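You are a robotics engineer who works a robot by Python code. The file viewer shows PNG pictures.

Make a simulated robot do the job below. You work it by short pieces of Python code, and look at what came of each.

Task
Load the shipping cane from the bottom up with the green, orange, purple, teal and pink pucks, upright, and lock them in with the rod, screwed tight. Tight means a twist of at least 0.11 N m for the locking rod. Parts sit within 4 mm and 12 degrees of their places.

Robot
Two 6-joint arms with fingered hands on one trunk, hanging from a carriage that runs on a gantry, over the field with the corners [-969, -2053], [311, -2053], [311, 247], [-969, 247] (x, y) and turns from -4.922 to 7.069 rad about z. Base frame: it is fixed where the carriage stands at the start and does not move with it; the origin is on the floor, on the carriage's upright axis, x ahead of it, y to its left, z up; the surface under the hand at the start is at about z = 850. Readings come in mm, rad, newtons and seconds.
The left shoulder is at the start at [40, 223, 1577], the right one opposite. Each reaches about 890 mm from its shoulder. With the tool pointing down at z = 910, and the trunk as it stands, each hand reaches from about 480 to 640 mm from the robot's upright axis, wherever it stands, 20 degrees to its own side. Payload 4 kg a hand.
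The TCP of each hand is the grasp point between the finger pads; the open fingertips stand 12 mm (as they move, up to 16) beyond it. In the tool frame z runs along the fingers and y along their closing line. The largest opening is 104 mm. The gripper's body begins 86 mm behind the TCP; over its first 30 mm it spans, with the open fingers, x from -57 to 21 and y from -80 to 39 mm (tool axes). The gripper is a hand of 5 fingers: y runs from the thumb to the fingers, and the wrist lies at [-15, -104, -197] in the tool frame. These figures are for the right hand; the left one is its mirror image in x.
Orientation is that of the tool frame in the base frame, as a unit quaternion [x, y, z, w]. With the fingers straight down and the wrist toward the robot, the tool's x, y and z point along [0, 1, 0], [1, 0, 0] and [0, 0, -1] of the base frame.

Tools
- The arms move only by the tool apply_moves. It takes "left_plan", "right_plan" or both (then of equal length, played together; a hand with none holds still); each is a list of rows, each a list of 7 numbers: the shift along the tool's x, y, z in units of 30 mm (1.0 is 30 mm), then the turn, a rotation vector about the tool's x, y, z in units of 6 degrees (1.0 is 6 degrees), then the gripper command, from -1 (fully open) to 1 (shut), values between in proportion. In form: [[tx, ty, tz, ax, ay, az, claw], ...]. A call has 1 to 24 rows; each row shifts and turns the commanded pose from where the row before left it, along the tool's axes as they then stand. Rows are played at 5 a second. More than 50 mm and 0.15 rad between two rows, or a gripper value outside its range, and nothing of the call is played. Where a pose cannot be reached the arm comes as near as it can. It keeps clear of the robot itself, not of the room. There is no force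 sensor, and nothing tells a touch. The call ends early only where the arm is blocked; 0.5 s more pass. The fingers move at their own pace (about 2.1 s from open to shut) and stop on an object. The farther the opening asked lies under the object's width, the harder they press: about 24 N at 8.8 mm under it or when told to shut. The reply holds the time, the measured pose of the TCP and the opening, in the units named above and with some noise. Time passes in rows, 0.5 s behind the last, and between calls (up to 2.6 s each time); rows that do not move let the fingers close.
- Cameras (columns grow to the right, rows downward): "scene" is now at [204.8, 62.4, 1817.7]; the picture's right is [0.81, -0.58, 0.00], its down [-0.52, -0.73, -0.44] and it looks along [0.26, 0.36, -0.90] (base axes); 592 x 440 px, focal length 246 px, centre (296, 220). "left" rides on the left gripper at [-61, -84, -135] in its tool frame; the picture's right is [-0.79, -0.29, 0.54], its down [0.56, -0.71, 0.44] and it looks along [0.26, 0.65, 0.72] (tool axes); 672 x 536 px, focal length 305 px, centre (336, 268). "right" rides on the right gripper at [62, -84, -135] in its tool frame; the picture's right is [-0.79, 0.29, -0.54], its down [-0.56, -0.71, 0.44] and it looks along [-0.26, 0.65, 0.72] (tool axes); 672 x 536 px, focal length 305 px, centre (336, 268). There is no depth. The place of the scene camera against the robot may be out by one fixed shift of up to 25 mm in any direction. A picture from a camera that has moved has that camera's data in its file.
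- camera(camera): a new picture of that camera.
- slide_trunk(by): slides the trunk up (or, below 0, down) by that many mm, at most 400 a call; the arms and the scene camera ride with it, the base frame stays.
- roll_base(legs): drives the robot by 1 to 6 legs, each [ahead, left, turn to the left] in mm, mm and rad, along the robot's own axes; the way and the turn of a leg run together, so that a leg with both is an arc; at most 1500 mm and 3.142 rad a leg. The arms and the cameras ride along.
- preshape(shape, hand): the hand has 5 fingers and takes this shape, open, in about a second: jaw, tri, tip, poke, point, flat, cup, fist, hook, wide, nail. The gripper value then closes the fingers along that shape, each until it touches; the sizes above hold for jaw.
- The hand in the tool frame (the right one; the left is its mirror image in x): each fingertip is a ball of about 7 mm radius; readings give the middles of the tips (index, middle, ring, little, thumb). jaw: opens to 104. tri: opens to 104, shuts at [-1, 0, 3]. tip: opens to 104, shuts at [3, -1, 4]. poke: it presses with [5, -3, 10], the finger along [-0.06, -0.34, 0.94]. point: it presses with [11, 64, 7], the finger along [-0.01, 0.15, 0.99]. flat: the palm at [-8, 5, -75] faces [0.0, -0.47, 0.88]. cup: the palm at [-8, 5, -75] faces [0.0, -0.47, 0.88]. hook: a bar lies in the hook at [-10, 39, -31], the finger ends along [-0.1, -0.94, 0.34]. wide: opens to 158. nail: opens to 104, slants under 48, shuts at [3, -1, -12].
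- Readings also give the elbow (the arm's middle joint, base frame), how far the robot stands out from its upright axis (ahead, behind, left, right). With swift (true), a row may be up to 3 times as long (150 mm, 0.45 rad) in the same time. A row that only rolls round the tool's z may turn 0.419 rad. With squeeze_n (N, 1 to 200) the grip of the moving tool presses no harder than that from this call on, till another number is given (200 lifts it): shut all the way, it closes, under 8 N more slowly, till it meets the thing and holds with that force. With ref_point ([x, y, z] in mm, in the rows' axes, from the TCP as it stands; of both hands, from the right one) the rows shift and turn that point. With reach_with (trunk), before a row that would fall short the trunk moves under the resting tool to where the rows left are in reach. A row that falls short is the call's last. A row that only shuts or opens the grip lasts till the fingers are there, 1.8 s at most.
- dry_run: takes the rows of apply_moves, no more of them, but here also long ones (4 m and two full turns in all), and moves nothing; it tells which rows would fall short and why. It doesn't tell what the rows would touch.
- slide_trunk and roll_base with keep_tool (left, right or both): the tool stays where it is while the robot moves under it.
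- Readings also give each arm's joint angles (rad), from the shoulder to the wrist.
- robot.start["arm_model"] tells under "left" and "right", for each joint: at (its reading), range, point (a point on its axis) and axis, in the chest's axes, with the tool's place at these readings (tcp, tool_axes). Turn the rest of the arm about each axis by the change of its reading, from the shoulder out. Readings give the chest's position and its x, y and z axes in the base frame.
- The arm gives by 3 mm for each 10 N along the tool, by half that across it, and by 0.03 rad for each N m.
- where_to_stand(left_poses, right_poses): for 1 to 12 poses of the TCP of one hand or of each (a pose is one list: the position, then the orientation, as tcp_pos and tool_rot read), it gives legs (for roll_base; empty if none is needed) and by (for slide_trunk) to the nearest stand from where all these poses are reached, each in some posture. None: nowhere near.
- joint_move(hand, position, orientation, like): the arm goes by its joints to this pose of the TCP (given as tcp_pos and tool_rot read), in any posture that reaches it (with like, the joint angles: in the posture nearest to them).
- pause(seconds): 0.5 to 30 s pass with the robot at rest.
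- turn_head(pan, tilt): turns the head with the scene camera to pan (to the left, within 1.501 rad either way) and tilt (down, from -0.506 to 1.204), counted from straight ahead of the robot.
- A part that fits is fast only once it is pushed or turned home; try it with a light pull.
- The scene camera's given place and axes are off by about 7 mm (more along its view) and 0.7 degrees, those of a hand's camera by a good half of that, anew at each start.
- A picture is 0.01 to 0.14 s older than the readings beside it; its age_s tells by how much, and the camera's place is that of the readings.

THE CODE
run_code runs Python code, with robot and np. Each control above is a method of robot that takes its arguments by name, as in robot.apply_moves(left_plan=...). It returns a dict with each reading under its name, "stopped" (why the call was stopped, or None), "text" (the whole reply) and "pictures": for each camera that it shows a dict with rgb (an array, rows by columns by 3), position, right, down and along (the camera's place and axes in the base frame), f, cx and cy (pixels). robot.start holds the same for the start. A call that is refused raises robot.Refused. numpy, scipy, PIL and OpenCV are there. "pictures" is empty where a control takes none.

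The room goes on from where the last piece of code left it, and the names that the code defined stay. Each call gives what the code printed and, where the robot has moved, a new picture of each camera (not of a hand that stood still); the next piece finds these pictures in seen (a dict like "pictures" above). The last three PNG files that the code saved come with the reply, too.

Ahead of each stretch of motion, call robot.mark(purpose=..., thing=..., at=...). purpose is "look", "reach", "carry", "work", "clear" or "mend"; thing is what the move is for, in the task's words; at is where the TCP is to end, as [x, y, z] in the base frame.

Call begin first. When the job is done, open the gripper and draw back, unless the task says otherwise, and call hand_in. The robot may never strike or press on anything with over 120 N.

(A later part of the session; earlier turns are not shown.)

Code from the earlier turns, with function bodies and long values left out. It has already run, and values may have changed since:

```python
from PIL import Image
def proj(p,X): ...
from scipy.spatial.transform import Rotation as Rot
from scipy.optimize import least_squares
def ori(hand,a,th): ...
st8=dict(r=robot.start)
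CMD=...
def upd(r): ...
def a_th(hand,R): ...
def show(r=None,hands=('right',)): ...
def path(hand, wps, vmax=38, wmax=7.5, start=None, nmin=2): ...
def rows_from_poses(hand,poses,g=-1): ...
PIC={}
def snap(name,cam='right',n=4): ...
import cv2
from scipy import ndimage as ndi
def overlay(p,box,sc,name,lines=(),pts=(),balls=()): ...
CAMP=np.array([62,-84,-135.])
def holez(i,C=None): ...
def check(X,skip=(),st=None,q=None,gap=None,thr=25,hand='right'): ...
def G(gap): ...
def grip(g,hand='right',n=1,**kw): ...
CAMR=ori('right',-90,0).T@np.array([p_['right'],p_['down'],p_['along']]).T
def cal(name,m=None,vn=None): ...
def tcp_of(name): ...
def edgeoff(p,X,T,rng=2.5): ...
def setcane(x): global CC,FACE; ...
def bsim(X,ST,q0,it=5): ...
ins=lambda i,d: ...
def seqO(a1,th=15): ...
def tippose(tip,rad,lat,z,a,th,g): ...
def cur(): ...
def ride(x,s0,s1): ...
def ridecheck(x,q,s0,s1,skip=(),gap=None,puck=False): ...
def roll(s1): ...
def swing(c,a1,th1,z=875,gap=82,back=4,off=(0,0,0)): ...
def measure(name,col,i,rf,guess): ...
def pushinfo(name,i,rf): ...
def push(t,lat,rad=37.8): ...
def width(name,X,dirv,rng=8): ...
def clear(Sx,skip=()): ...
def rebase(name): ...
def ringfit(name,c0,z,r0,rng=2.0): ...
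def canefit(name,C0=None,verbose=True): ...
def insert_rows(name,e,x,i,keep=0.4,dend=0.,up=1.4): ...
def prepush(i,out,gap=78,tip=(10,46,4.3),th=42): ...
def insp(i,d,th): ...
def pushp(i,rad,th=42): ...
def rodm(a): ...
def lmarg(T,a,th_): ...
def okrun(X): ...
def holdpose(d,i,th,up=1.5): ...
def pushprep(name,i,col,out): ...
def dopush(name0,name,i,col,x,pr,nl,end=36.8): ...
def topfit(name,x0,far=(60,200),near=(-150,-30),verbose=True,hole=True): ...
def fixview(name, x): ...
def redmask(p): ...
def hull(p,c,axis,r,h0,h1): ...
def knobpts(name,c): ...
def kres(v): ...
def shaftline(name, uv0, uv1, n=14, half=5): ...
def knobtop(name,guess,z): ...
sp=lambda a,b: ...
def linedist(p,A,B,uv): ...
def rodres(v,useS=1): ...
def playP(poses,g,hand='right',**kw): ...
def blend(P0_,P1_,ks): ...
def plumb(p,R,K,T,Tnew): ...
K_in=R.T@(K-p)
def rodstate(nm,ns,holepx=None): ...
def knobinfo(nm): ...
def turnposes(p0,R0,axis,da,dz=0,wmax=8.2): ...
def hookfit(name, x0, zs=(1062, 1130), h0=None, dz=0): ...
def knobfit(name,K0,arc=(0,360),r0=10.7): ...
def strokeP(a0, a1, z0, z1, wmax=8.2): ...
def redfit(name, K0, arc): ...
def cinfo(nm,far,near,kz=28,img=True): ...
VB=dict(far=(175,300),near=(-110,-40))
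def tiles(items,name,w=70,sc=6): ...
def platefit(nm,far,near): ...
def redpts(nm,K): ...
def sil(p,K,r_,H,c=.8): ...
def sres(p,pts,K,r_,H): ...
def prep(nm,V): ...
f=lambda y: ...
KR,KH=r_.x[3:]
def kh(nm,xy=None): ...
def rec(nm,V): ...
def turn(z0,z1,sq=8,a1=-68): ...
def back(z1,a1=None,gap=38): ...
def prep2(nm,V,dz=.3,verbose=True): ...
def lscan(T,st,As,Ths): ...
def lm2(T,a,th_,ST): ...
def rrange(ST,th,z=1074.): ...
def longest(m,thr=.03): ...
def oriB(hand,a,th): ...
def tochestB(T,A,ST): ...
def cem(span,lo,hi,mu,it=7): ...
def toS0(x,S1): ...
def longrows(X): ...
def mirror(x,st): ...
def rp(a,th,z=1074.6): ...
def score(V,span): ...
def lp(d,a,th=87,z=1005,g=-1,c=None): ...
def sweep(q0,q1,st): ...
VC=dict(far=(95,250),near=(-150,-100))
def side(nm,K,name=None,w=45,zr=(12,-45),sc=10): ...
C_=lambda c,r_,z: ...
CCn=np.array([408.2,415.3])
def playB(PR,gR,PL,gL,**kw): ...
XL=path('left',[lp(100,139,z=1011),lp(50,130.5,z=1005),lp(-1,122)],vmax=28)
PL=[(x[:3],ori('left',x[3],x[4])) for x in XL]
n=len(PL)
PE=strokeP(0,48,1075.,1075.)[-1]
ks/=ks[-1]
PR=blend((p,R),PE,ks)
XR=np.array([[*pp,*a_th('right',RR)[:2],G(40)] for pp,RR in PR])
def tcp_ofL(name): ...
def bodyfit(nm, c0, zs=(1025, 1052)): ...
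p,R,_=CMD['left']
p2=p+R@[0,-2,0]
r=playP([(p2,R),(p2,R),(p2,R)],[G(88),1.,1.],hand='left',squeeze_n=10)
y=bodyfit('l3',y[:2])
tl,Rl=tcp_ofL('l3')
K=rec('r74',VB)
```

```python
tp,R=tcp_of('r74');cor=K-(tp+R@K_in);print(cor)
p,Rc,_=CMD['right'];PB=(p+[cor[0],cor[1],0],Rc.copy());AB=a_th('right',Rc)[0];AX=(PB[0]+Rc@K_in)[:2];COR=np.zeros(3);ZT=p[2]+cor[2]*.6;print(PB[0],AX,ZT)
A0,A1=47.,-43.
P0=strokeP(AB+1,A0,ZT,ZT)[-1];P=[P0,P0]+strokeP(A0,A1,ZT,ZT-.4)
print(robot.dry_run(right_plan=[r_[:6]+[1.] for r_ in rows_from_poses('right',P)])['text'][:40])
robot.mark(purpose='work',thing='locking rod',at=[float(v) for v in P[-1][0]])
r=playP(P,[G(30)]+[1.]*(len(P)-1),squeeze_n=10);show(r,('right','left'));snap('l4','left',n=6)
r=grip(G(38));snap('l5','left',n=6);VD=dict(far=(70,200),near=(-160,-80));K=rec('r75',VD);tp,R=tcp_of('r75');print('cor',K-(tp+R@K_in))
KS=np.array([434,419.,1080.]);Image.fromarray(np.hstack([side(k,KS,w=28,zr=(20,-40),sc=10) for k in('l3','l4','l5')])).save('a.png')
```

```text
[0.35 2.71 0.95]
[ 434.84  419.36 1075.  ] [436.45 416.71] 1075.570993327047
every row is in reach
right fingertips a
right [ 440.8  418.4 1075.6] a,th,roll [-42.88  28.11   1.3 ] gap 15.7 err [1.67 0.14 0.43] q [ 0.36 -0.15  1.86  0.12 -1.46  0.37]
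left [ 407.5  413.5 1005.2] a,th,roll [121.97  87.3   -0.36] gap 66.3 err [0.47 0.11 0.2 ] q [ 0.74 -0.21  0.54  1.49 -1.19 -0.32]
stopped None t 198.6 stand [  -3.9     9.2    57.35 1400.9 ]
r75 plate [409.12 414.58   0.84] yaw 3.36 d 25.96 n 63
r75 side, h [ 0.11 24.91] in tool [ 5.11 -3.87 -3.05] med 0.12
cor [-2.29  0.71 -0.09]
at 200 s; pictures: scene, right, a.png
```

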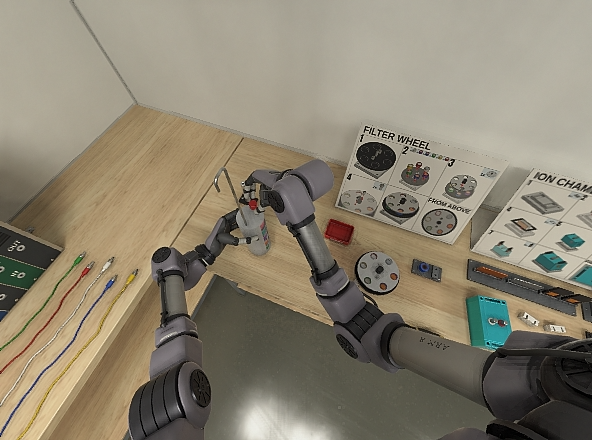

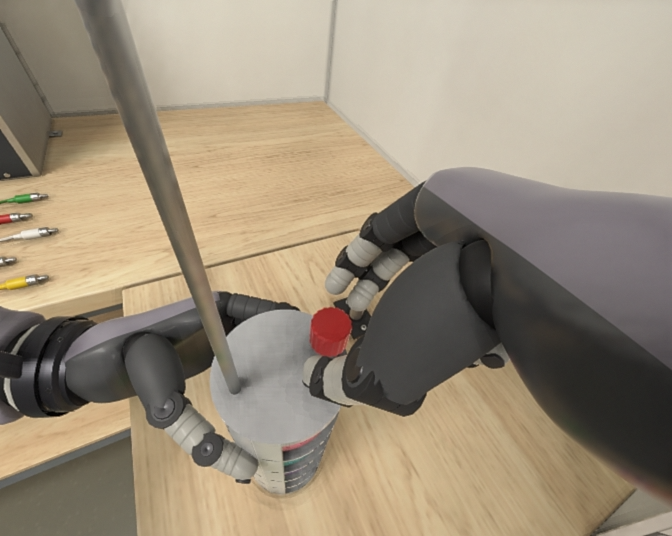

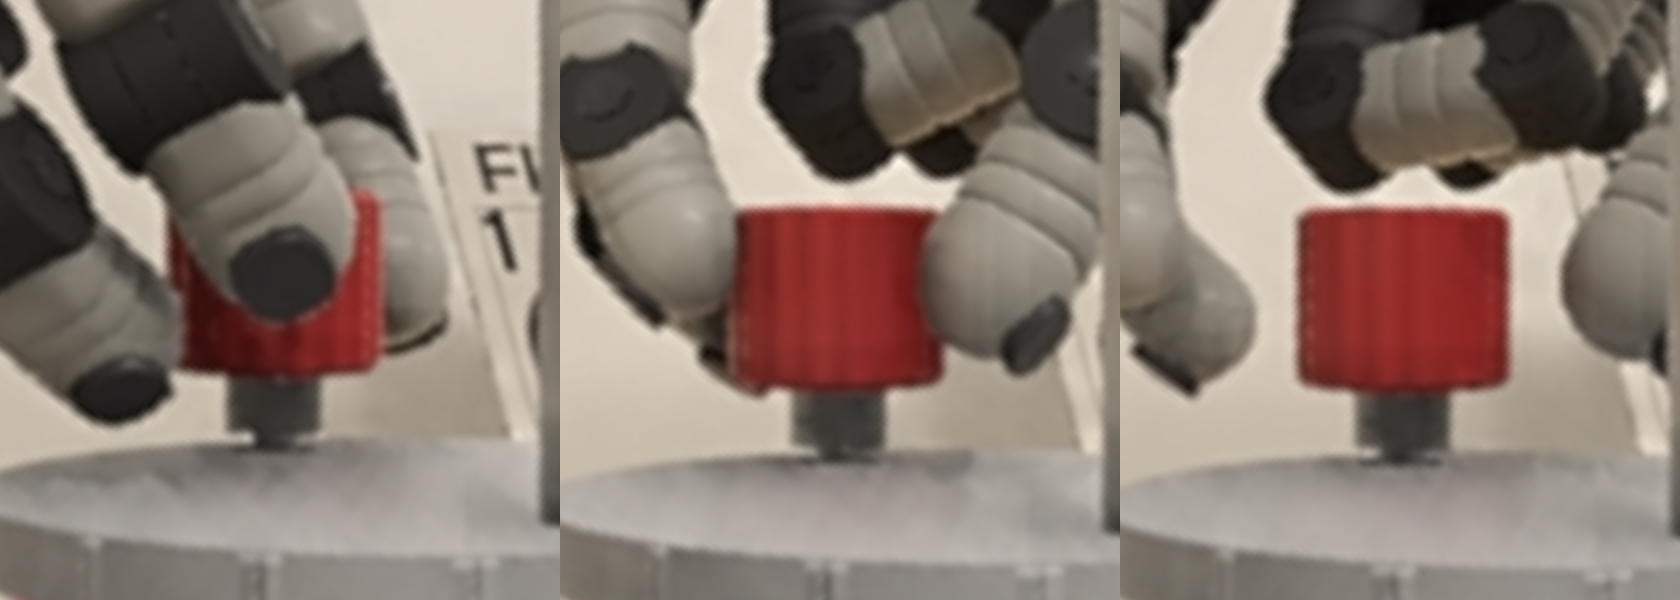

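```python
COR2=np.array([-2.0,.6,0])
def strokeP(a0,a1,z0,z1,wmax=8.3):
    P=turnposes(PB[0],PB[1],AX,a0-AB)[-1] if abs(a0-AB)>1e-6 else PB;P=turnposes(P[0],P[1],AX,a1-a0,wmax=wmax);out=[]
    for p_,R_ in P:
        a=a_th('right',R_)[0];k=(a-a0)/(a1-a0);out.append((np.array([*(p_+COR2*(47-a)/90)[:2],z0+(z1-z0)*k]),R_))
    return out
def sideF(nm,**kw):
    PIC['l_']=dict(PIC['l5'],rgb=PIC[nm]['rgb']);return side('l_',KS,**kw)
def gapL(nm):
    im=sideF(nm,w=28,zr=(20,-40),sc=10).astype(float);red=im[...,0]-im[...,1];lum=im.mean(2)
    def edge(pr,i0,i1,sg):
        g=sg*ndi.gaussian_filter1d(pr,5,order=1);i=i0+np.argmax(g[i0:i1]);w=np.clip(g[i-8:i+9]-g[i]*.5,0,None);return (np.arange(i-8,i+9)*w).sum()/w.sum()/10
    top=edge(red[:,240:330].mean(1),180,260,1);bot=edge(red[:,240:330].mean(1),360,440,-1)
    rim=edge(lum[:,150:480].mean(1),530,595,-1)
    return np.array([top,bot,rim,rim-(top+bot)/2])
print('l4',gapL('l4'),'l5',gapL('l5'))
NS=[5];LOG={}
def cycle(sq=10,dz=-.2):
    global ZT
    p,R,_=CMD['right'];a0=a_th('right',R)[0];ZT+=dz
    P=strokeP(a0,A0,p[2],ZT);P2=strokeP(A0,A1,ZT,ZT-.4)
    robot.mark(purpose='work',thing='locking rod',at=[float(v) for v in P2[-1][0]])
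    playP(P,[G(38)]*(len(P)-1)+[G(31)])
    r=playP([P[-1]]+P2,1.,squeeze_n=sq);NS[0]+=1;i=NS[0];snap(f'lg{i}','left',n=5);snap(f'rg{i}',n=5);show(r,('right','left'))
    grip(G(38));snap(f'lo{i}','left',n=6);snap(f'ro{i}',n=5);LOG[i]=gapL(f'lo{i}');print(i,'open',LOG[i])
cycle();cycle()
Image.fromarray(np.hstack([sideF(k,w=28,zr=(20,-40),sc=10) for k in('l5','lo6','lo7')])).save('a.png')
```

```text
l4 [20.87 39.08 56.31 26.34] l5 [20.81 39.08 56.41 26.46]
right [ 437.9  419.4 1075.8] a,th,roll [-43.1   28.26   1.58] gap 13.8 err [0.77 0.54 0.83] q [ 0.35 -0.17  1.86  0.11 -1.45  0.37]
left [ 407.6  413.8 1005.2] a,th,roll [122.11  86.94  -0.34] gap 65.5 err [0.57 0.41 0.2 ] q [ 0.74 -0.21  0.55  1.48 -1.19 -0.32]
stopped None t 207.3 stand [  -4.      9.3    57.35 1400.9 ]
6 open [21.09 39.32 56.9  26.7 ]
right [ 439.6  419.1 1075.6] a,th,roll [-42.69  28.08   1.61] gap 14.0 err [2.47 0.24 0.83] q [ 0.35 -0.16  1.86  0.12 -1.45  0.37]
left [ 407.6  413.5 1005. ] a,th,roll [122.    86.97  -0.45] gap 64.8 err [0.57 0.11 0.  ] q [ 0.74 -0.21  0.55  1.48 -1.19 -0.32]
stopped None t 215.6 stand [  -3.8     9.2    57.35 1400.9 ]
7 open [21.17 39.42 56.73 26.44]
at 217 s; pictures: scene, a.png
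```

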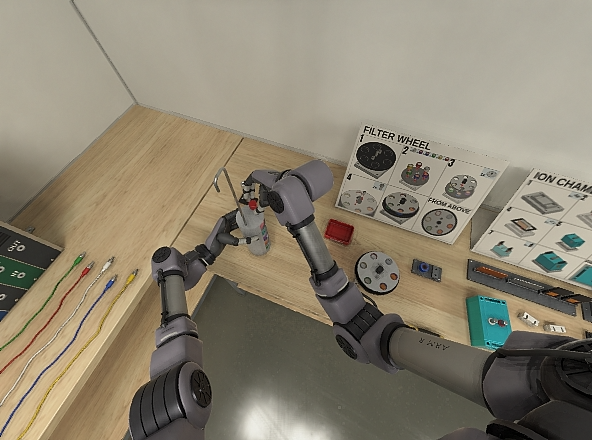

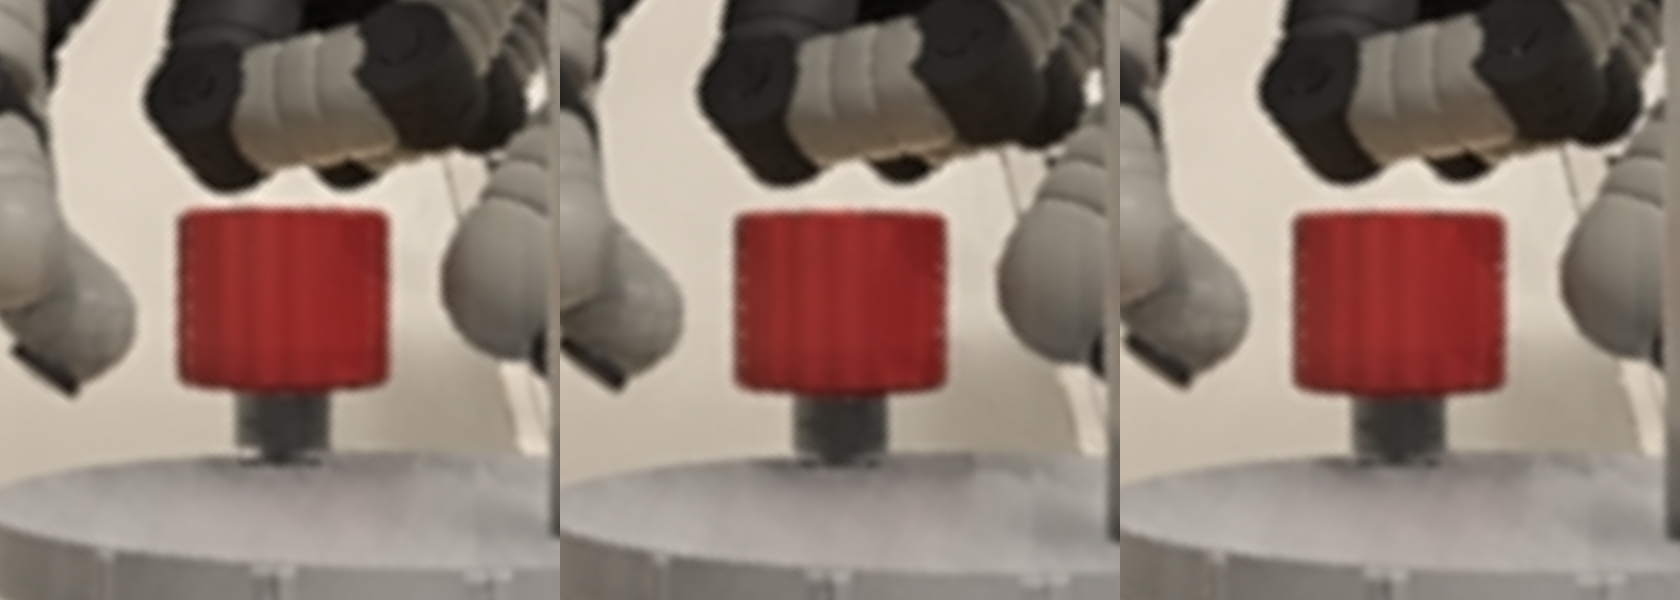

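```python
def regi(A,B,box,mask=None):
    x0,y0,x1,y1=box;yy,xx=np.mgrid[y0:y1:3,x0:x1:3].astype(float);m=np.ones(yy.shape,bool) if mask is None else mask(xx,yy);yy,xx=yy[m],xx[m]
    a=ndi.map_coordinates(A,[yy,xx],order=1)
    def f(s_):
        b=ndi.map_coordinates(B,[yy+s_[1]*10,xx+s_[0]*10],order=1);X=np.c_[b,np.ones_like(b)];return X@np.linalg.lstsq(X,a,rcond=None)[0]-a
    return least_squares(f,[0,0],diff_step=None,x_scale=.1,loss='soft_l1',f_scale=3).x
def drop(nm,ref='l5'):
    I=[ndi.gaussian_filter(sideF(k,w=60,zr=(20,-60),sc=10).astype(float),(5,5,0)) for k in(ref,nm)]
    k=regi(*[i[...,0]-i[...,1] for i in I],(470,185,740,420))
    c=regi(*[i.mean(2) for i in I],(230,440,1190,720),mask=lambda x,y:~((abs(x-600)<130)&(y<500)))
    return np.r_[k,c,k-c]
Image.fromarray(sideF('l5',w=60,zr=(20,-60),sc=10)).save('a.png')
for k in('lo6','lo7'): print(k,drop(k))
for i in(6,7):
    K=None;prep(f'ro{i}',VD);prep2(f'ro{i}',VD,verbose=False);K=kh(f'ro{i}')
prep2('r75',VD,verbose=False);kh('r75')
```

```text
lo6 [-0.29  0.31 -0.29  0.24 -0.    0.07]
lo7 [-0.41  0.35 -0.52  0.14  0.1   0.21]
ro6 plate [407.35 414.78   0.9 ] yaw 3.17 d 25.89 n 56
ro6 side, h [-0.07 25.01] in tool [ 2.74 -3.6  -3.29] med 0.15
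ro7 plate [407.47 416.22   1.09] yaw 3.29 d 25.92 n 64
ro7 side, h [-0.33 24.66] in tool [ 3.22 -3.27 -2.21] med 0.19
r75 side, h [-0.13 25.12] in tool [ 4.98 -3.69 -2.75] med 0.17
at 217 s; pictures: a.png
```

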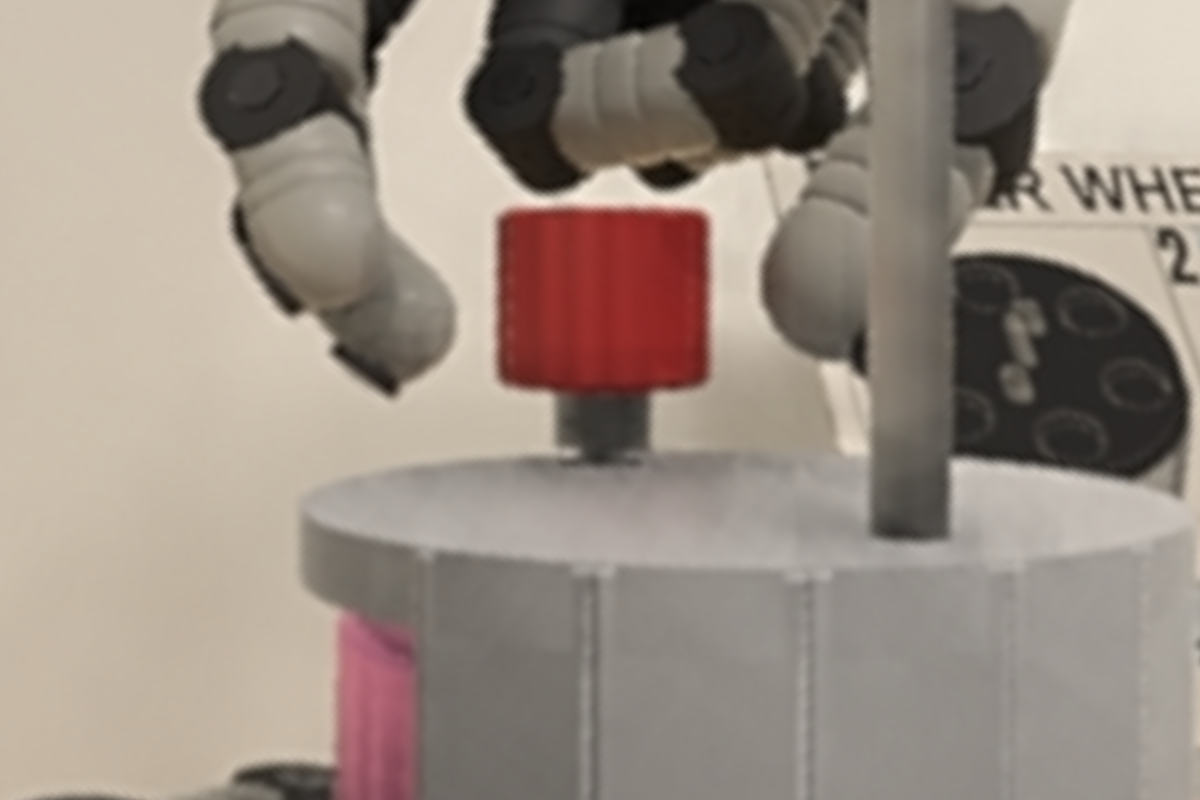

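```python
def drop(nm,ref='l5'):
    I=[ndi.gaussian_filter(sideF(k,w=60,zr=(20,-60),sc=10).astype(float),(5,5,0)) for k in(ref,nm)]
    k=regi(*[i[...,0]-i[...,1] for i in I],(470,195,740,420))
    c=regi(*[i.mean(2) for i in I],(270,440,1150,680),mask=lambda x,y:((x<500)|(y>500))&((y<620)|(x<450)))
    im=sideF(nm,w=60,zr=(20,-60),sc=10).astype(float);xx=np.arange(1200)-604-k[0]*10;m=abs(xx)<62;ang=np.degrees(np.arcsin(xx[m]/105));ang=ang*1.0
    pr=im[240:360,:,0].mean(0)[m];pr=pr-np.polyval(np.polyfit(ang,pr,2),ang);F=(pr*np.exp(-1j*np.radians(ang)*NR)).mean()
    return np.r_[k-c,np.degrees(np.angle(F))/NR,abs(F)]
for NR in(16,18,20,22,24): print(NR,[drop(k)[2:].round(2) for k in('l5','lo6','lo7')])
NR=20
for k in('lo6','lo7'): print(k,drop(k))
def cycle(sq=10,dz=-.12):
    global ZT
    p,R,_=CMD['right'];a0=a_th('right',R)[0];ZT+=dz
    P=strokeP(a0,A0,p[2],ZT);P2=strokeP(A0,A1,ZT,ZT-.5)
    robot.mark(purpose='work',thing='locking rod',at=[float(v) for v in P2[-1][0]])
    playP(P,[G(38)]*(len(P)-1)+[G(31)])
    r=playP([P[-1]]+P2,1.,squeeze_n=sq);NS[0]+=1;i=NS[0];snap(f'lg{i}','left',n=5);snap(f'rg{i}',n=5);g_=r['right_finger_gap'];stp=r['stopped']
    grip(G(38));snap(f'lo{i}','left',n=6);snap(f'ro{i}',n=5);LOG[i]=drop(f'lo{i}');print(i,'gap',g_,stp,'side, drop, phase, amp',LOG[i]);return LOG[i]
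last=drop('lo7')[1]
for j in range(3):
    d=cycle()
    if d[1]-last<.03: print('no descent');break
    last=d[1]
i=NS[0];Image.fromarray(np.hstack([sideF(k,w=28,zr=(20,-40),sc=10) for k in('lo7',f'lg{i}',f'lo{i}')])).save('a.png')
```

```text
16 [array([8.93, 1.77]), array([-6.69,  1.71]), array([-8.84,  1.9 ])]
18 [array([9.14, 1.67]), array([-4.81,  1.64]), array([-6.46,  1.8 ])]
20 [array([-8.65,  1.32]), array([-3.  ,  1.17]), array([-4.44,  1.28])]
22 [array([-6.83,  0.74]), array([-0.92,  0.58]), array([-2.36,  0.59])]
24 [array([-4.  ,  0.18]), array([3.02, 0.26]), array([2.28, 0.22])]
lo6 [ 0.07 -0.15 -3.    1.17]
lo7 [ 0.2   0.03 -4.44  1.28]
8 gap 16.2 None side, drop, phase, amp [-0.08  0.2  -0.97  1.21]
9 gap 15.2 None side, drop, phase, amp [0.   0.25 7.23 1.21]
10 gap 14.9 None side, drop, phase, amp [-0.12  0.52  5.14  1.35]
at 243 s; pictures: scene, a.png
```

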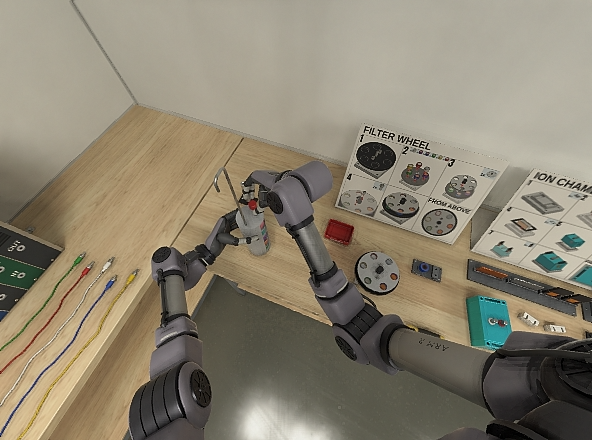

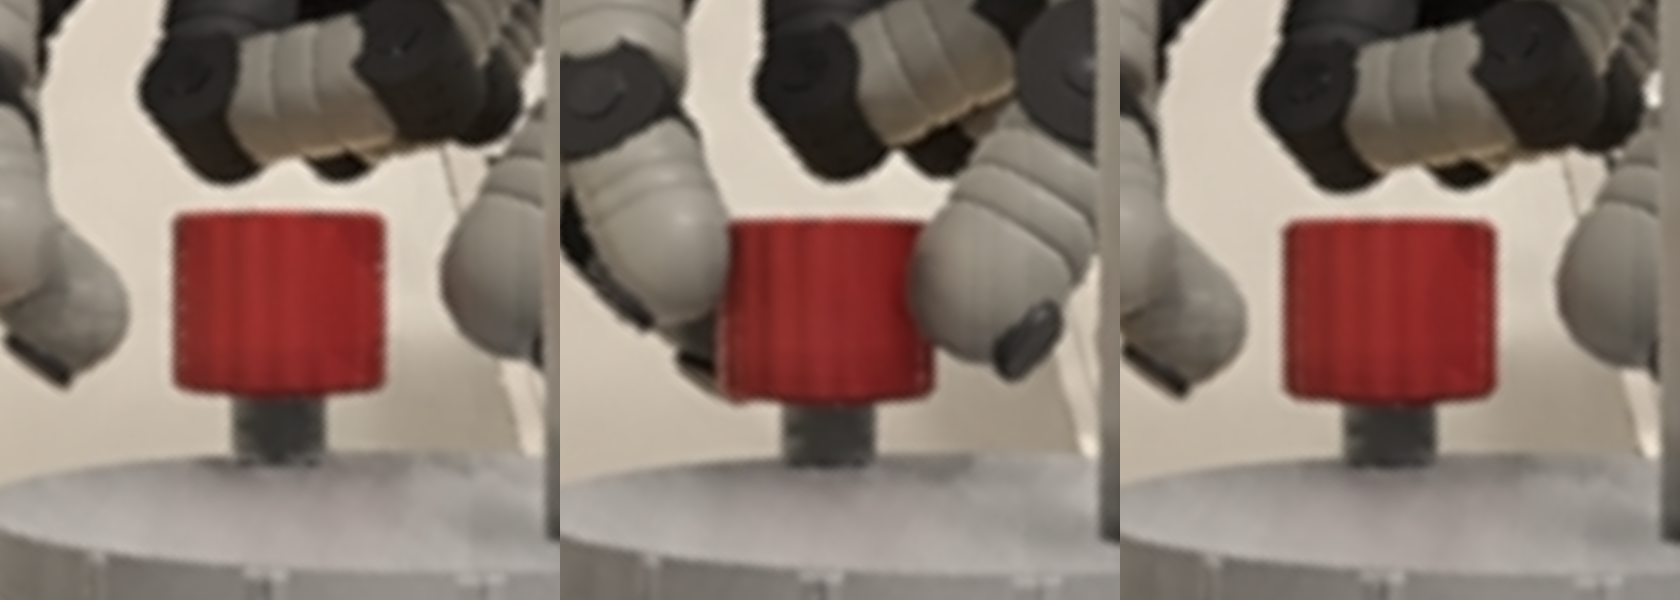

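```python
def spring(nA,nB):
    # turn (deg, base axes) and shift of a hand camera from picture A to picture B, from the grain of the table top
    pA=cal(nA);A,B=[cv2.cvtColor(PIC[k]['rgb'],cv2.COLOR_RGB2GRAY).astype(np.float32) for k in(nA,nB)];m=np.zeros((536,672),np.uint8)
    polys=[[(20,190),(150,185),(170,250),(20,265)],[(215,125),(330,112),(385,185),(300,230),(225,245)],[(440,430),(540,440),(590,530),(345,530),(350,450)],[(140,450),(200,480),(240,530),(140,530)]] if nA[0]=='r' else [[(5,10),(70,10),(205,170),(5,220)],[(20,520),(95,490),(130,530),(20,533)],[(200,520),(330,465),(345,530)]]
    for pl in polys: cv2.fillPoly(m,[np.array(pl)],1)
    yy,xx=np.nonzero(m);yy,xx=yy[::2],xx[::2];hp=lambda I:ndi.gaussian_filter(I,.9)-ndi.gaussian_filter(I,4);A,B=hp(A),hp(B)
    Rc=np.array([pA['right'],pA['down'],pA['along']]).T;o=np.array(pA['position']);d=np.c_[(xx+.5-336)/pA['f'],(yy+.5-268)/pA['f'],np.ones(len(xx))]@Rc.T;X=o+d*((850.5-o[2])/d[:,2])[:,None];a=A[yy,xx];Bs=ndi.spline_filter(B);tp=tcp_of(nA)[0] if nA[0]=='r' else tcp_ofL(nA)[0]
    def f(y):
        Rr=Rot.from_rotvec(np.radians(y[:3])).as_matrix();c=(X-(tp+Rr@(o-tp)+y[3:]))@(Rr@Rc);u=c[:,0]/c[:,2]*pA['f']+335.5;v=c[:,1]/c[:,2]*pA['f']+267.5
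        return ndi.map_coordinates(Bs,[v,u],order=3,prefilter=False,mode='nearest')-a
    def J(y): f0=f(y);return np.stack([(f(y+np.eye(6)[k]*1e-2)-f0)/1e-2 for k in range(6)],1)
    r=least_squares(f,np.zeros(6),jac=J,loss='soft_l1',f_scale=1.);return r.x,np.median(abs(r.fun))/np.median(abs(a))
np.set_printoptions(precision=3,suppress=True)
for i in range(6,11): print(i,'R',*spring(f'rg{i}',f'ro{i}'),'L',*spring(f'lg{i}',f'lo{i}'))
```

```text
6 R [-0.043 -0.062  0.17   0.584  0.49   0.129] 0.13784640075288382 L [-0.047  0.036 -0.047 -0.118  0.176 -0.176] 0.11678202970265116
7 R [-0.023  0.029  0.127 -0.369  0.611 -0.003] 0.11730500898787888 L [-0.041  0.033  0.04   0.094  0.131 -0.157] 0.10909473506844007
8 R [-0.022 -0.034  0.127  0.347  0.521  0.004] 0.12975316137696424 L [-0.021 -0.022 -0.024  0.167 -0.079 -0.139] 0.1076090133321081
9 R [-0.03   0.017  0.107 -0.056  0.405  0.109] 0.12848621305096078 L [-0.017  0.047 -0.017  0.066  0.064  0.149] 0.09649255483800562
10 R [-0.031 -0.001  0.118 -0.383  0.252 -0.044] 0.13641091596563754 L [0.003 0.013 0.031 0.069 0.004 0.026] 0.08669128134766346
at 243 s; pictures: none, as the robot has not moved
```

```python
def cyc(sq=10,dz=-.12):
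    d=cycle(sq,dz);i=NS[0];sR=spring(f'rg{i}',f'ro{i}')[0];sL=spring(f'lg{i}',f'lo{i}')[0];T=np.radians(.12-sR[2])/.03;print('   R',sR,'L',sL,'twist',round(T,3));return d,T
last=LOG[10][1]
for j in range(2):
    d,T=cyc()
    if T>.05 or d[1]-last<.03: break
    last=d[1]
i=NS[0];Image.fromarray(np.hstack([sideF(k,w=28,zr=(20,-40),sc=10) for k in('lo10',f'lg{i}',f'lo{i}')])).save('a.png')
```

```text
11 gap 15.6 None side, drop, phase, amp [-0.041  0.667 -3.34   1.345]
   R [-0.064 -0.071  0.21   0.772  0.461  0.365] L [ 0.031 -0.05  -0.052 -0.189 -0.117  0.103] twist -0.053
12 gap 15.0 None side, drop, phase, amp [-0.1    0.801  4.312  1.251]
   R [-0.073 -0.067  0.162  0.886 -0.449  0.137] L [-0.101 -0.008  0.022 -0.147  0.347 -0.387] twist -0.024
at 261 s; pictures: scene, a.png
```

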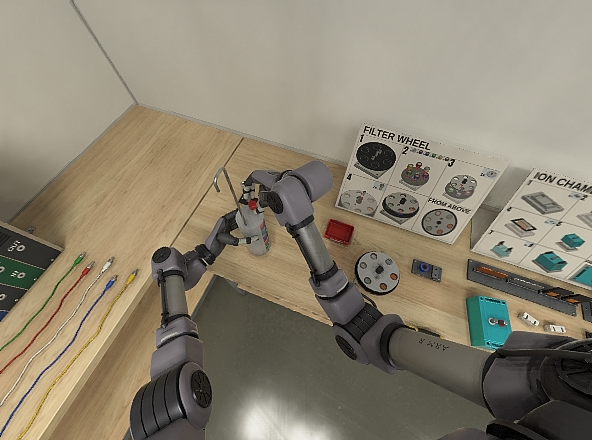

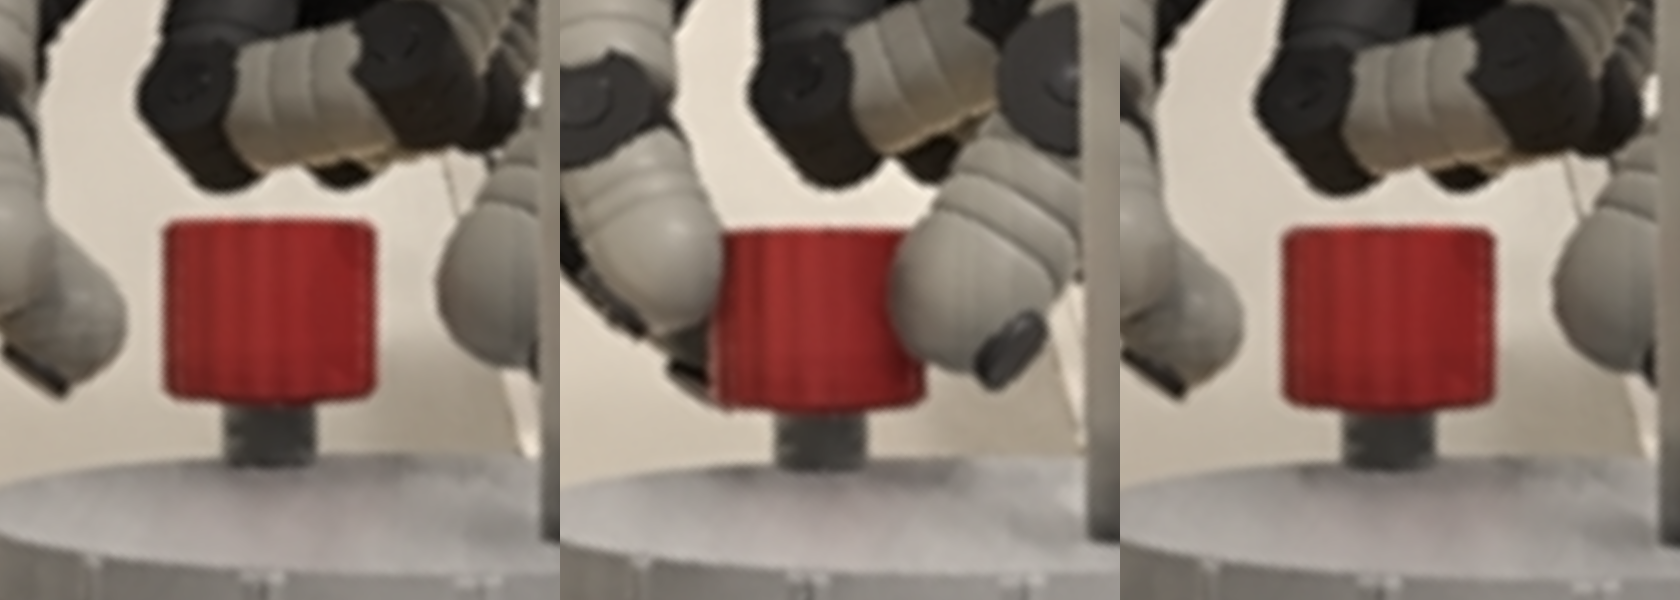

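```python
last=LOG[NS[0]][1];d,T=cyc()
i=NS[0];Image.fromarray(np.hstack([sideF(k,w=28,zr=(20,-40),sc=10) for k in(f'lo{i-1}',f'lg{i}',f'lo{i}')])).save('a.png')
```

```text
13 gap 13.7 None side, drop, phase, amp [-0.072  0.866 -1.201  1.256]
   R [-0.058  0.07   0.091 -0.218  1.321 -1.073] L [ 0.064 -0.003  0.022 -0.006 -0.154  0.04 ] twist 0.017
at 269 s; pictures: scene, a.png
```

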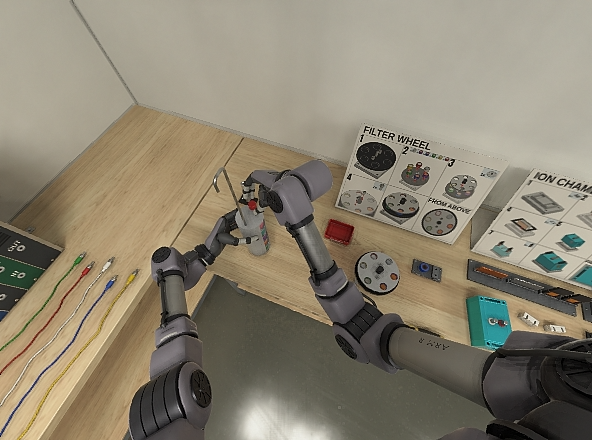

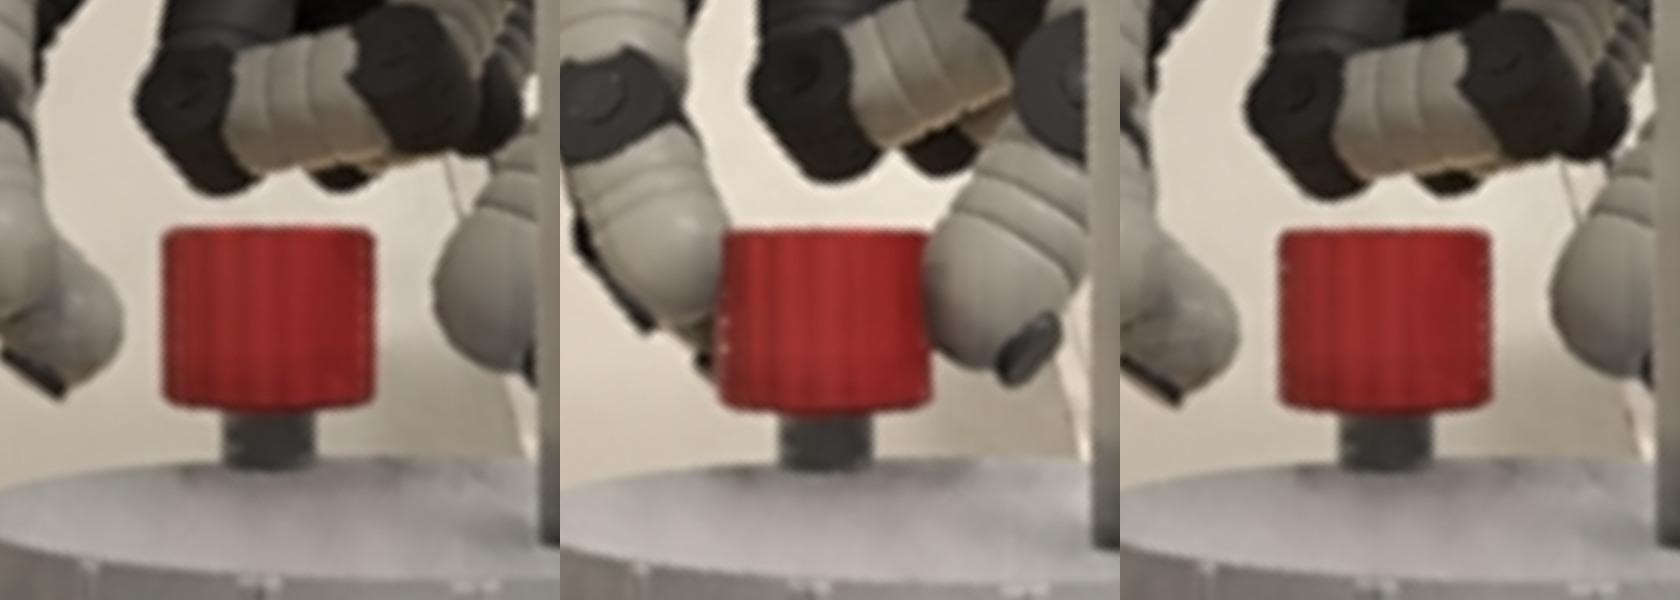

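```python
d,T=cyc(14,dz=-.2)
i=NS[0];Image.fromarray(np.hstack([sideF(k,w=28,zr=(20,-40),sc=10) for k in(f'lo{i-1}',f'lg{i}',f'lo{i}')])).save('a.png')
x=platefit(f'ro{i}',**VD);print(x,hookfit(f'ro{i}',x,dz=x[3]))
```

```text
14 gap 13.5 None side, drop, phase, amp [-0.136  0.577 -5.701  1.299]
   R [-0.004  0.124  0.142 -2.172  2.17  -0.458] L [-0.162 -0.108 -0.15   2.109 -0.886 -1.889] twist -0.013
[408.817 417.663   3.75    1.45 ] (array([383.096, 416.534,   2.978]), np.float64(2.5129983912776073), np.float64(25.746056080117835))
at 277 s; pictures: scene, a.png
```

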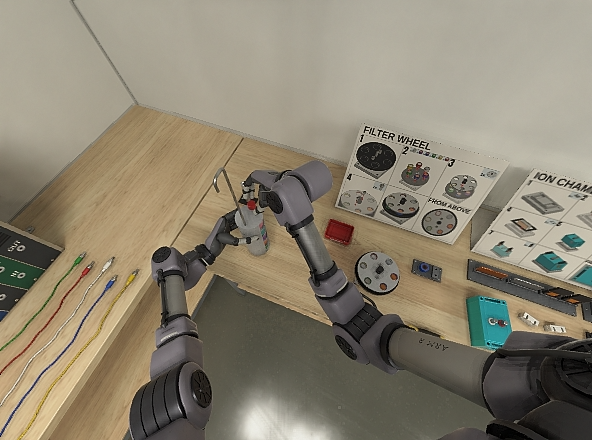

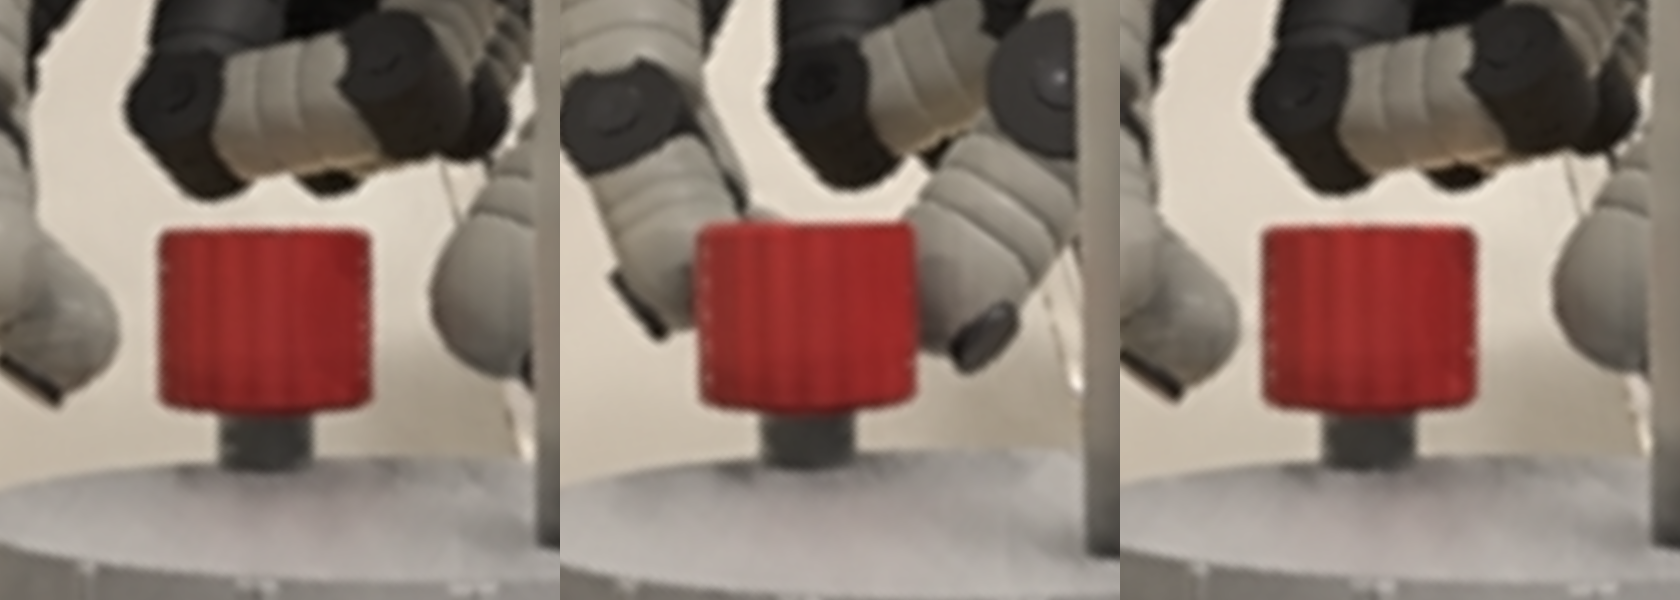

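```python
def row(names,box=(285,270,385,400),sc=4): return np.hstack([np.array(Image.fromarray(PIC[k]['rgb']).crop(box).resize(((box[2]-box[0])*sc,(box[3]-box[1])*sc),Image.BICUBIC)) for k in names])
Image.fromarray(np.vstack([row(['rg11','rg12','rg13','rg14']),row(['ro11','ro12','ro13','ro14'])])).save('a.png')
Image.fromarray(np.hstack([PIC['lo13']['rgb'],PIC['lo14']['rgb']])).save('b.png')
for i in(11,12,13,14):
    prep(f'ro{i}',VD);prep2(f'ro{i}',VD,verbose=False);K=kh(f'ro{i}')
print(st8['r']['left_fingertips'],st8['r']['left_finger_gap'])
```

```text
ro11 plate [407.797 417.153   0.245] yaw 3.69 d 25.9 n 62
ro11 side, h [ 0.05  23.737] in tool [ 3.223 -3.675 -2.854] med 0.12
ro12 plate [407.531 415.448  -0.215] yaw 3.61 d 25.91 n 60
ro12 side, h [ 0.243 23.129] in tool [ 4.205 -3.516 -2.755] med 0.14
ro13 plate [406.33  417.038  -0.278] yaw 3.68 d 25.94 n 60
ro13 side, h [ 0.239 22.828] in tool [ 4.495 -3.873 -2.871] med 0.16
ro14 plate [408.817 417.663   1.45 ] yaw 2.51 d 25.75 n 67
ro14 side, h [-0.244 23.615] in tool [ 5.223 -2.019 -1.264] med 0.19
[[-8.3, 42.0, 3.9], [10.2, 40.1, 3.5], [29.9, 44.5, -0.2], [50.8, 38.0, -12.8], [0.0, -39.8, 2.7]] 63.5
at 277 s; pictures: a.png, b.png
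```

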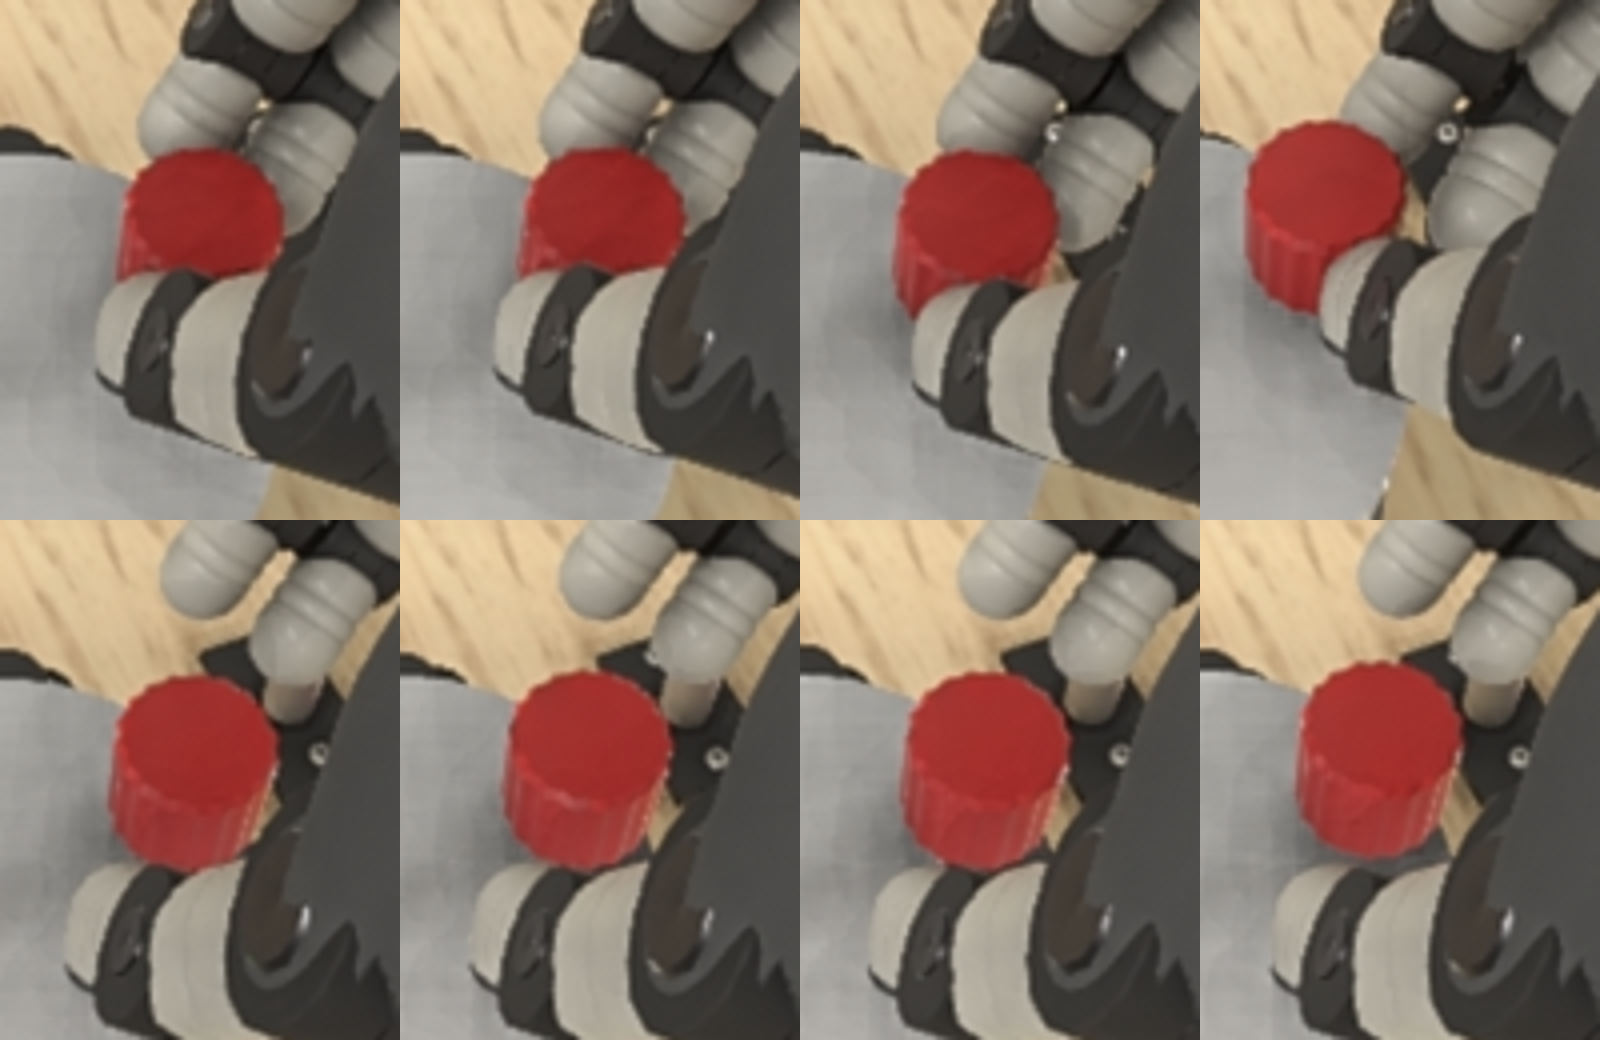

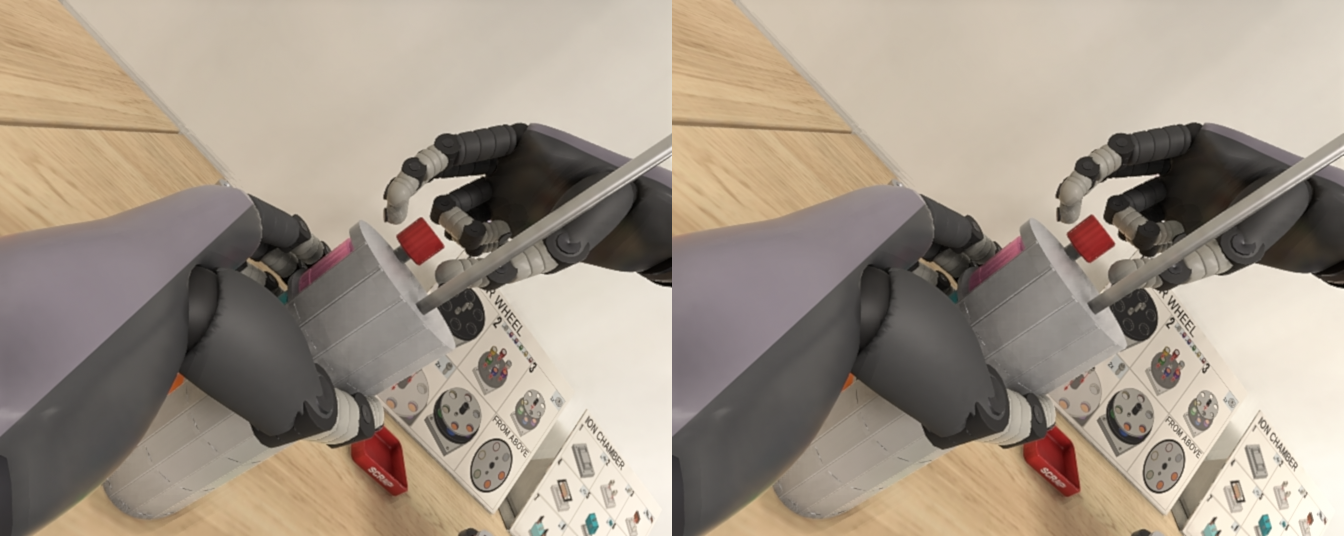

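```python
def knurl(nm,N=None):
    # ridges on the side of the knob, unrolled by azimuth (base axes), from the left camera
    PIC['l_']=dict(PIC['l5'],rgb=PIC[nm]['rgb']);p=cal('l_');o=np.array(p['position']);pts=redpts('l_',KS-[0,0,1]);pts=pts[pts[:,2]>70];d=(KS-o)*[1,1,0];d/=np.linalg.norm(d);n=np.array([-d[1],d[0],0])
    y=least_squares(lambda y:sres(p,pts,KS+n*y[0]+[0,0,y[1]]+d*y[2],10.7,18),[0,-1,0],loss='soft_l1',f_scale=.3).x;K=KS+n*y[0]+[0,0,y[1]]+d*y[2]
    b=np.degrees(np.arctan2(-d[1],-d[0]));az=np.arange(-50,50.1,1);t=np.radians(b+az);Z=np.arange(-15,-2.9,.5)
    X=K+np.stack([10.4*np.cos(t)[None]+0*Z[:,None],10.4*np.sin(t)[None]+0*Z[:,None],Z[:,None]+0*t[None]],-1);uv=proj(p,X.reshape(-1,3))
    pr=ndi.map_coordinates(p['rgb'].astype(float).sum(2),[uv[:,1]-.5,uv[:,0]-.5],order=3).reshape(len(Z),-1).mean(0);pr=pr-np.polyval(np.polyfit(az,pr,3),az);pr*=np.hanning(len(az))**.5
    F=lambda N:(pr*np.exp(-1j*np.radians(az)*N)).mean()
    return F,y
for k in('lo8','lo12','lo14'): F,y=knurl(k);print(k,y,[round(abs(F(N)),2) for N in range(14,25)])
for i in range(6,15):
    F,y=knurl(f'lo{i}');print(i,y,[round(-np.degrees(np.angle(F(N)))/N,1) for N in(16,18,20)])
```

```text
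lo8 [ 0.495 -1.436  6.209] [np.float64(1.76), np.float64(2.14), np.float64(2.43), np.float64(2.51), np.float64(2.34), np.float64(1.96), np.float64(1.47), np.float64(0.97), np.float64(0.55), np.float64(0.25), np.float64(0.18)]
lo12 [ 1.127 -2.609  5.367] [np.float64(1.54), np.float64(2.11), np.float64(2.46), np.float64(2.56), np.float64(2.41), np.float64(2.07), np.float64(1.62), np.float64(1.15), np.float64(0.73), np.float64(0.43), np.float64(0.3)]
lo14 [ 3.036 -2.551  4.061] [np.float64(1.76), np.float64(2.3), np.float64(2.67), np.float64(2.8), np.float64(2.63), np.float64(2.23), np.float64(1.67), np.float64(1.1), np.float64(0.6), np.float64(0.24), np.float64(0.06)]
6 [-0.126 -1.056  6.621] [np.float64(6.1), np.float64(4.5), np.float64(3.2)]
7 [-0.005 -1.129  6.246] [np.float64(8.5), np.float64(6.4), np.float64(4.8)]
8 [ 0.495 -1.436  6.209] [np.float64(3.9), np.float64(2.5), np.float64(1.4)]
9 [ 0.654 -1.596  5.58 ] [np.float64(-6.6), np.float64(-7.0), np.float64(-7.2)]
10 [ 0.983 -1.85   5.514] [np.float64(-4.4), np.float64(-4.5), np.float64(-4.6)]
11 [ 1.193 -2.404  6.13 ] [np.float64(7.8), np.float64(5.8), np.float64(4.2)]
12 [ 1.127 -2.609  5.367] [np.float64(-3.0), np.float64(-3.4), np.float64(-3.7)]
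13 [ 1.514 -2.831  5.879] [np.float64(3.8), np.float64(2.6), np.float64(1.8)]
14 [ 3.036 -2.551  4.061] [np.float64(10.3), np.float64(8.4), np.float64(6.9)]
at 277 s; pictures: none, as the robot has not moved
```

```python
p,R,_=CMD['right'];P=strokeP(A1,0,p[2],p[2]-.3)
robot.mark(purpose='work',thing='locking rod',at=[float(v) for v in P[-1][0]])
r=playP(P,G(38));show(r,('right','left'));snap('r76',n=8);snap('l6','left',n=6)
pts=redpts('r76',np.array([436,418,1079.]));pts=pts[pts[:,2]>70];pc=cal('r76');y=least_squares(lambda y:sres(pc,pts,np.array([*y,1078.8]),KR,KH),[436,418],loss='soft_l1',f_scale=.3).x
K=np.array([*y,1078.8]);tp,R=tcp_of('r76');print(K,'in tool',R.T@(K-tp),'cor',K-(tp+R@K_in));x=platefit('r76',**VC);print(x,hookfit('r76',x,dz=x[3]))
side('l6',KS,'a.png',w=45,zr=(20,-45),sc=10);
```

```text
right [ 438.9  421.9 1074.9] a,th,roll [ 0.026 28.245  1.306] gap 38.8 err [2.598 1.911 1.449] q [ 0.586  0.075  1.552  0.791 -1.679 -0.157]
left [ 410.   413.9 1006.4] a,th,roll [121.924  86.93   -0.521] gap 64.3 err [2.966 0.508 1.4  ] q [ 0.735 -0.206  0.552  1.48  -1.19  -0.312]
stopped None t 279.3 stand [  -3.6      9.5     57.351 1400.9  ]
[ 435.432  421.047 1078.8  ] in tool [ 4.324 -0.399 -1.983] cor [-1.985  2.462 -1.313]
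[407.783 418.08    3.75    1.237] (array([381.891, 415.772,   3.021]), np.float64(5.092992882466869), np.float64(25.995435521383808))
at 279 s; pictures: scene, right, a.png
```

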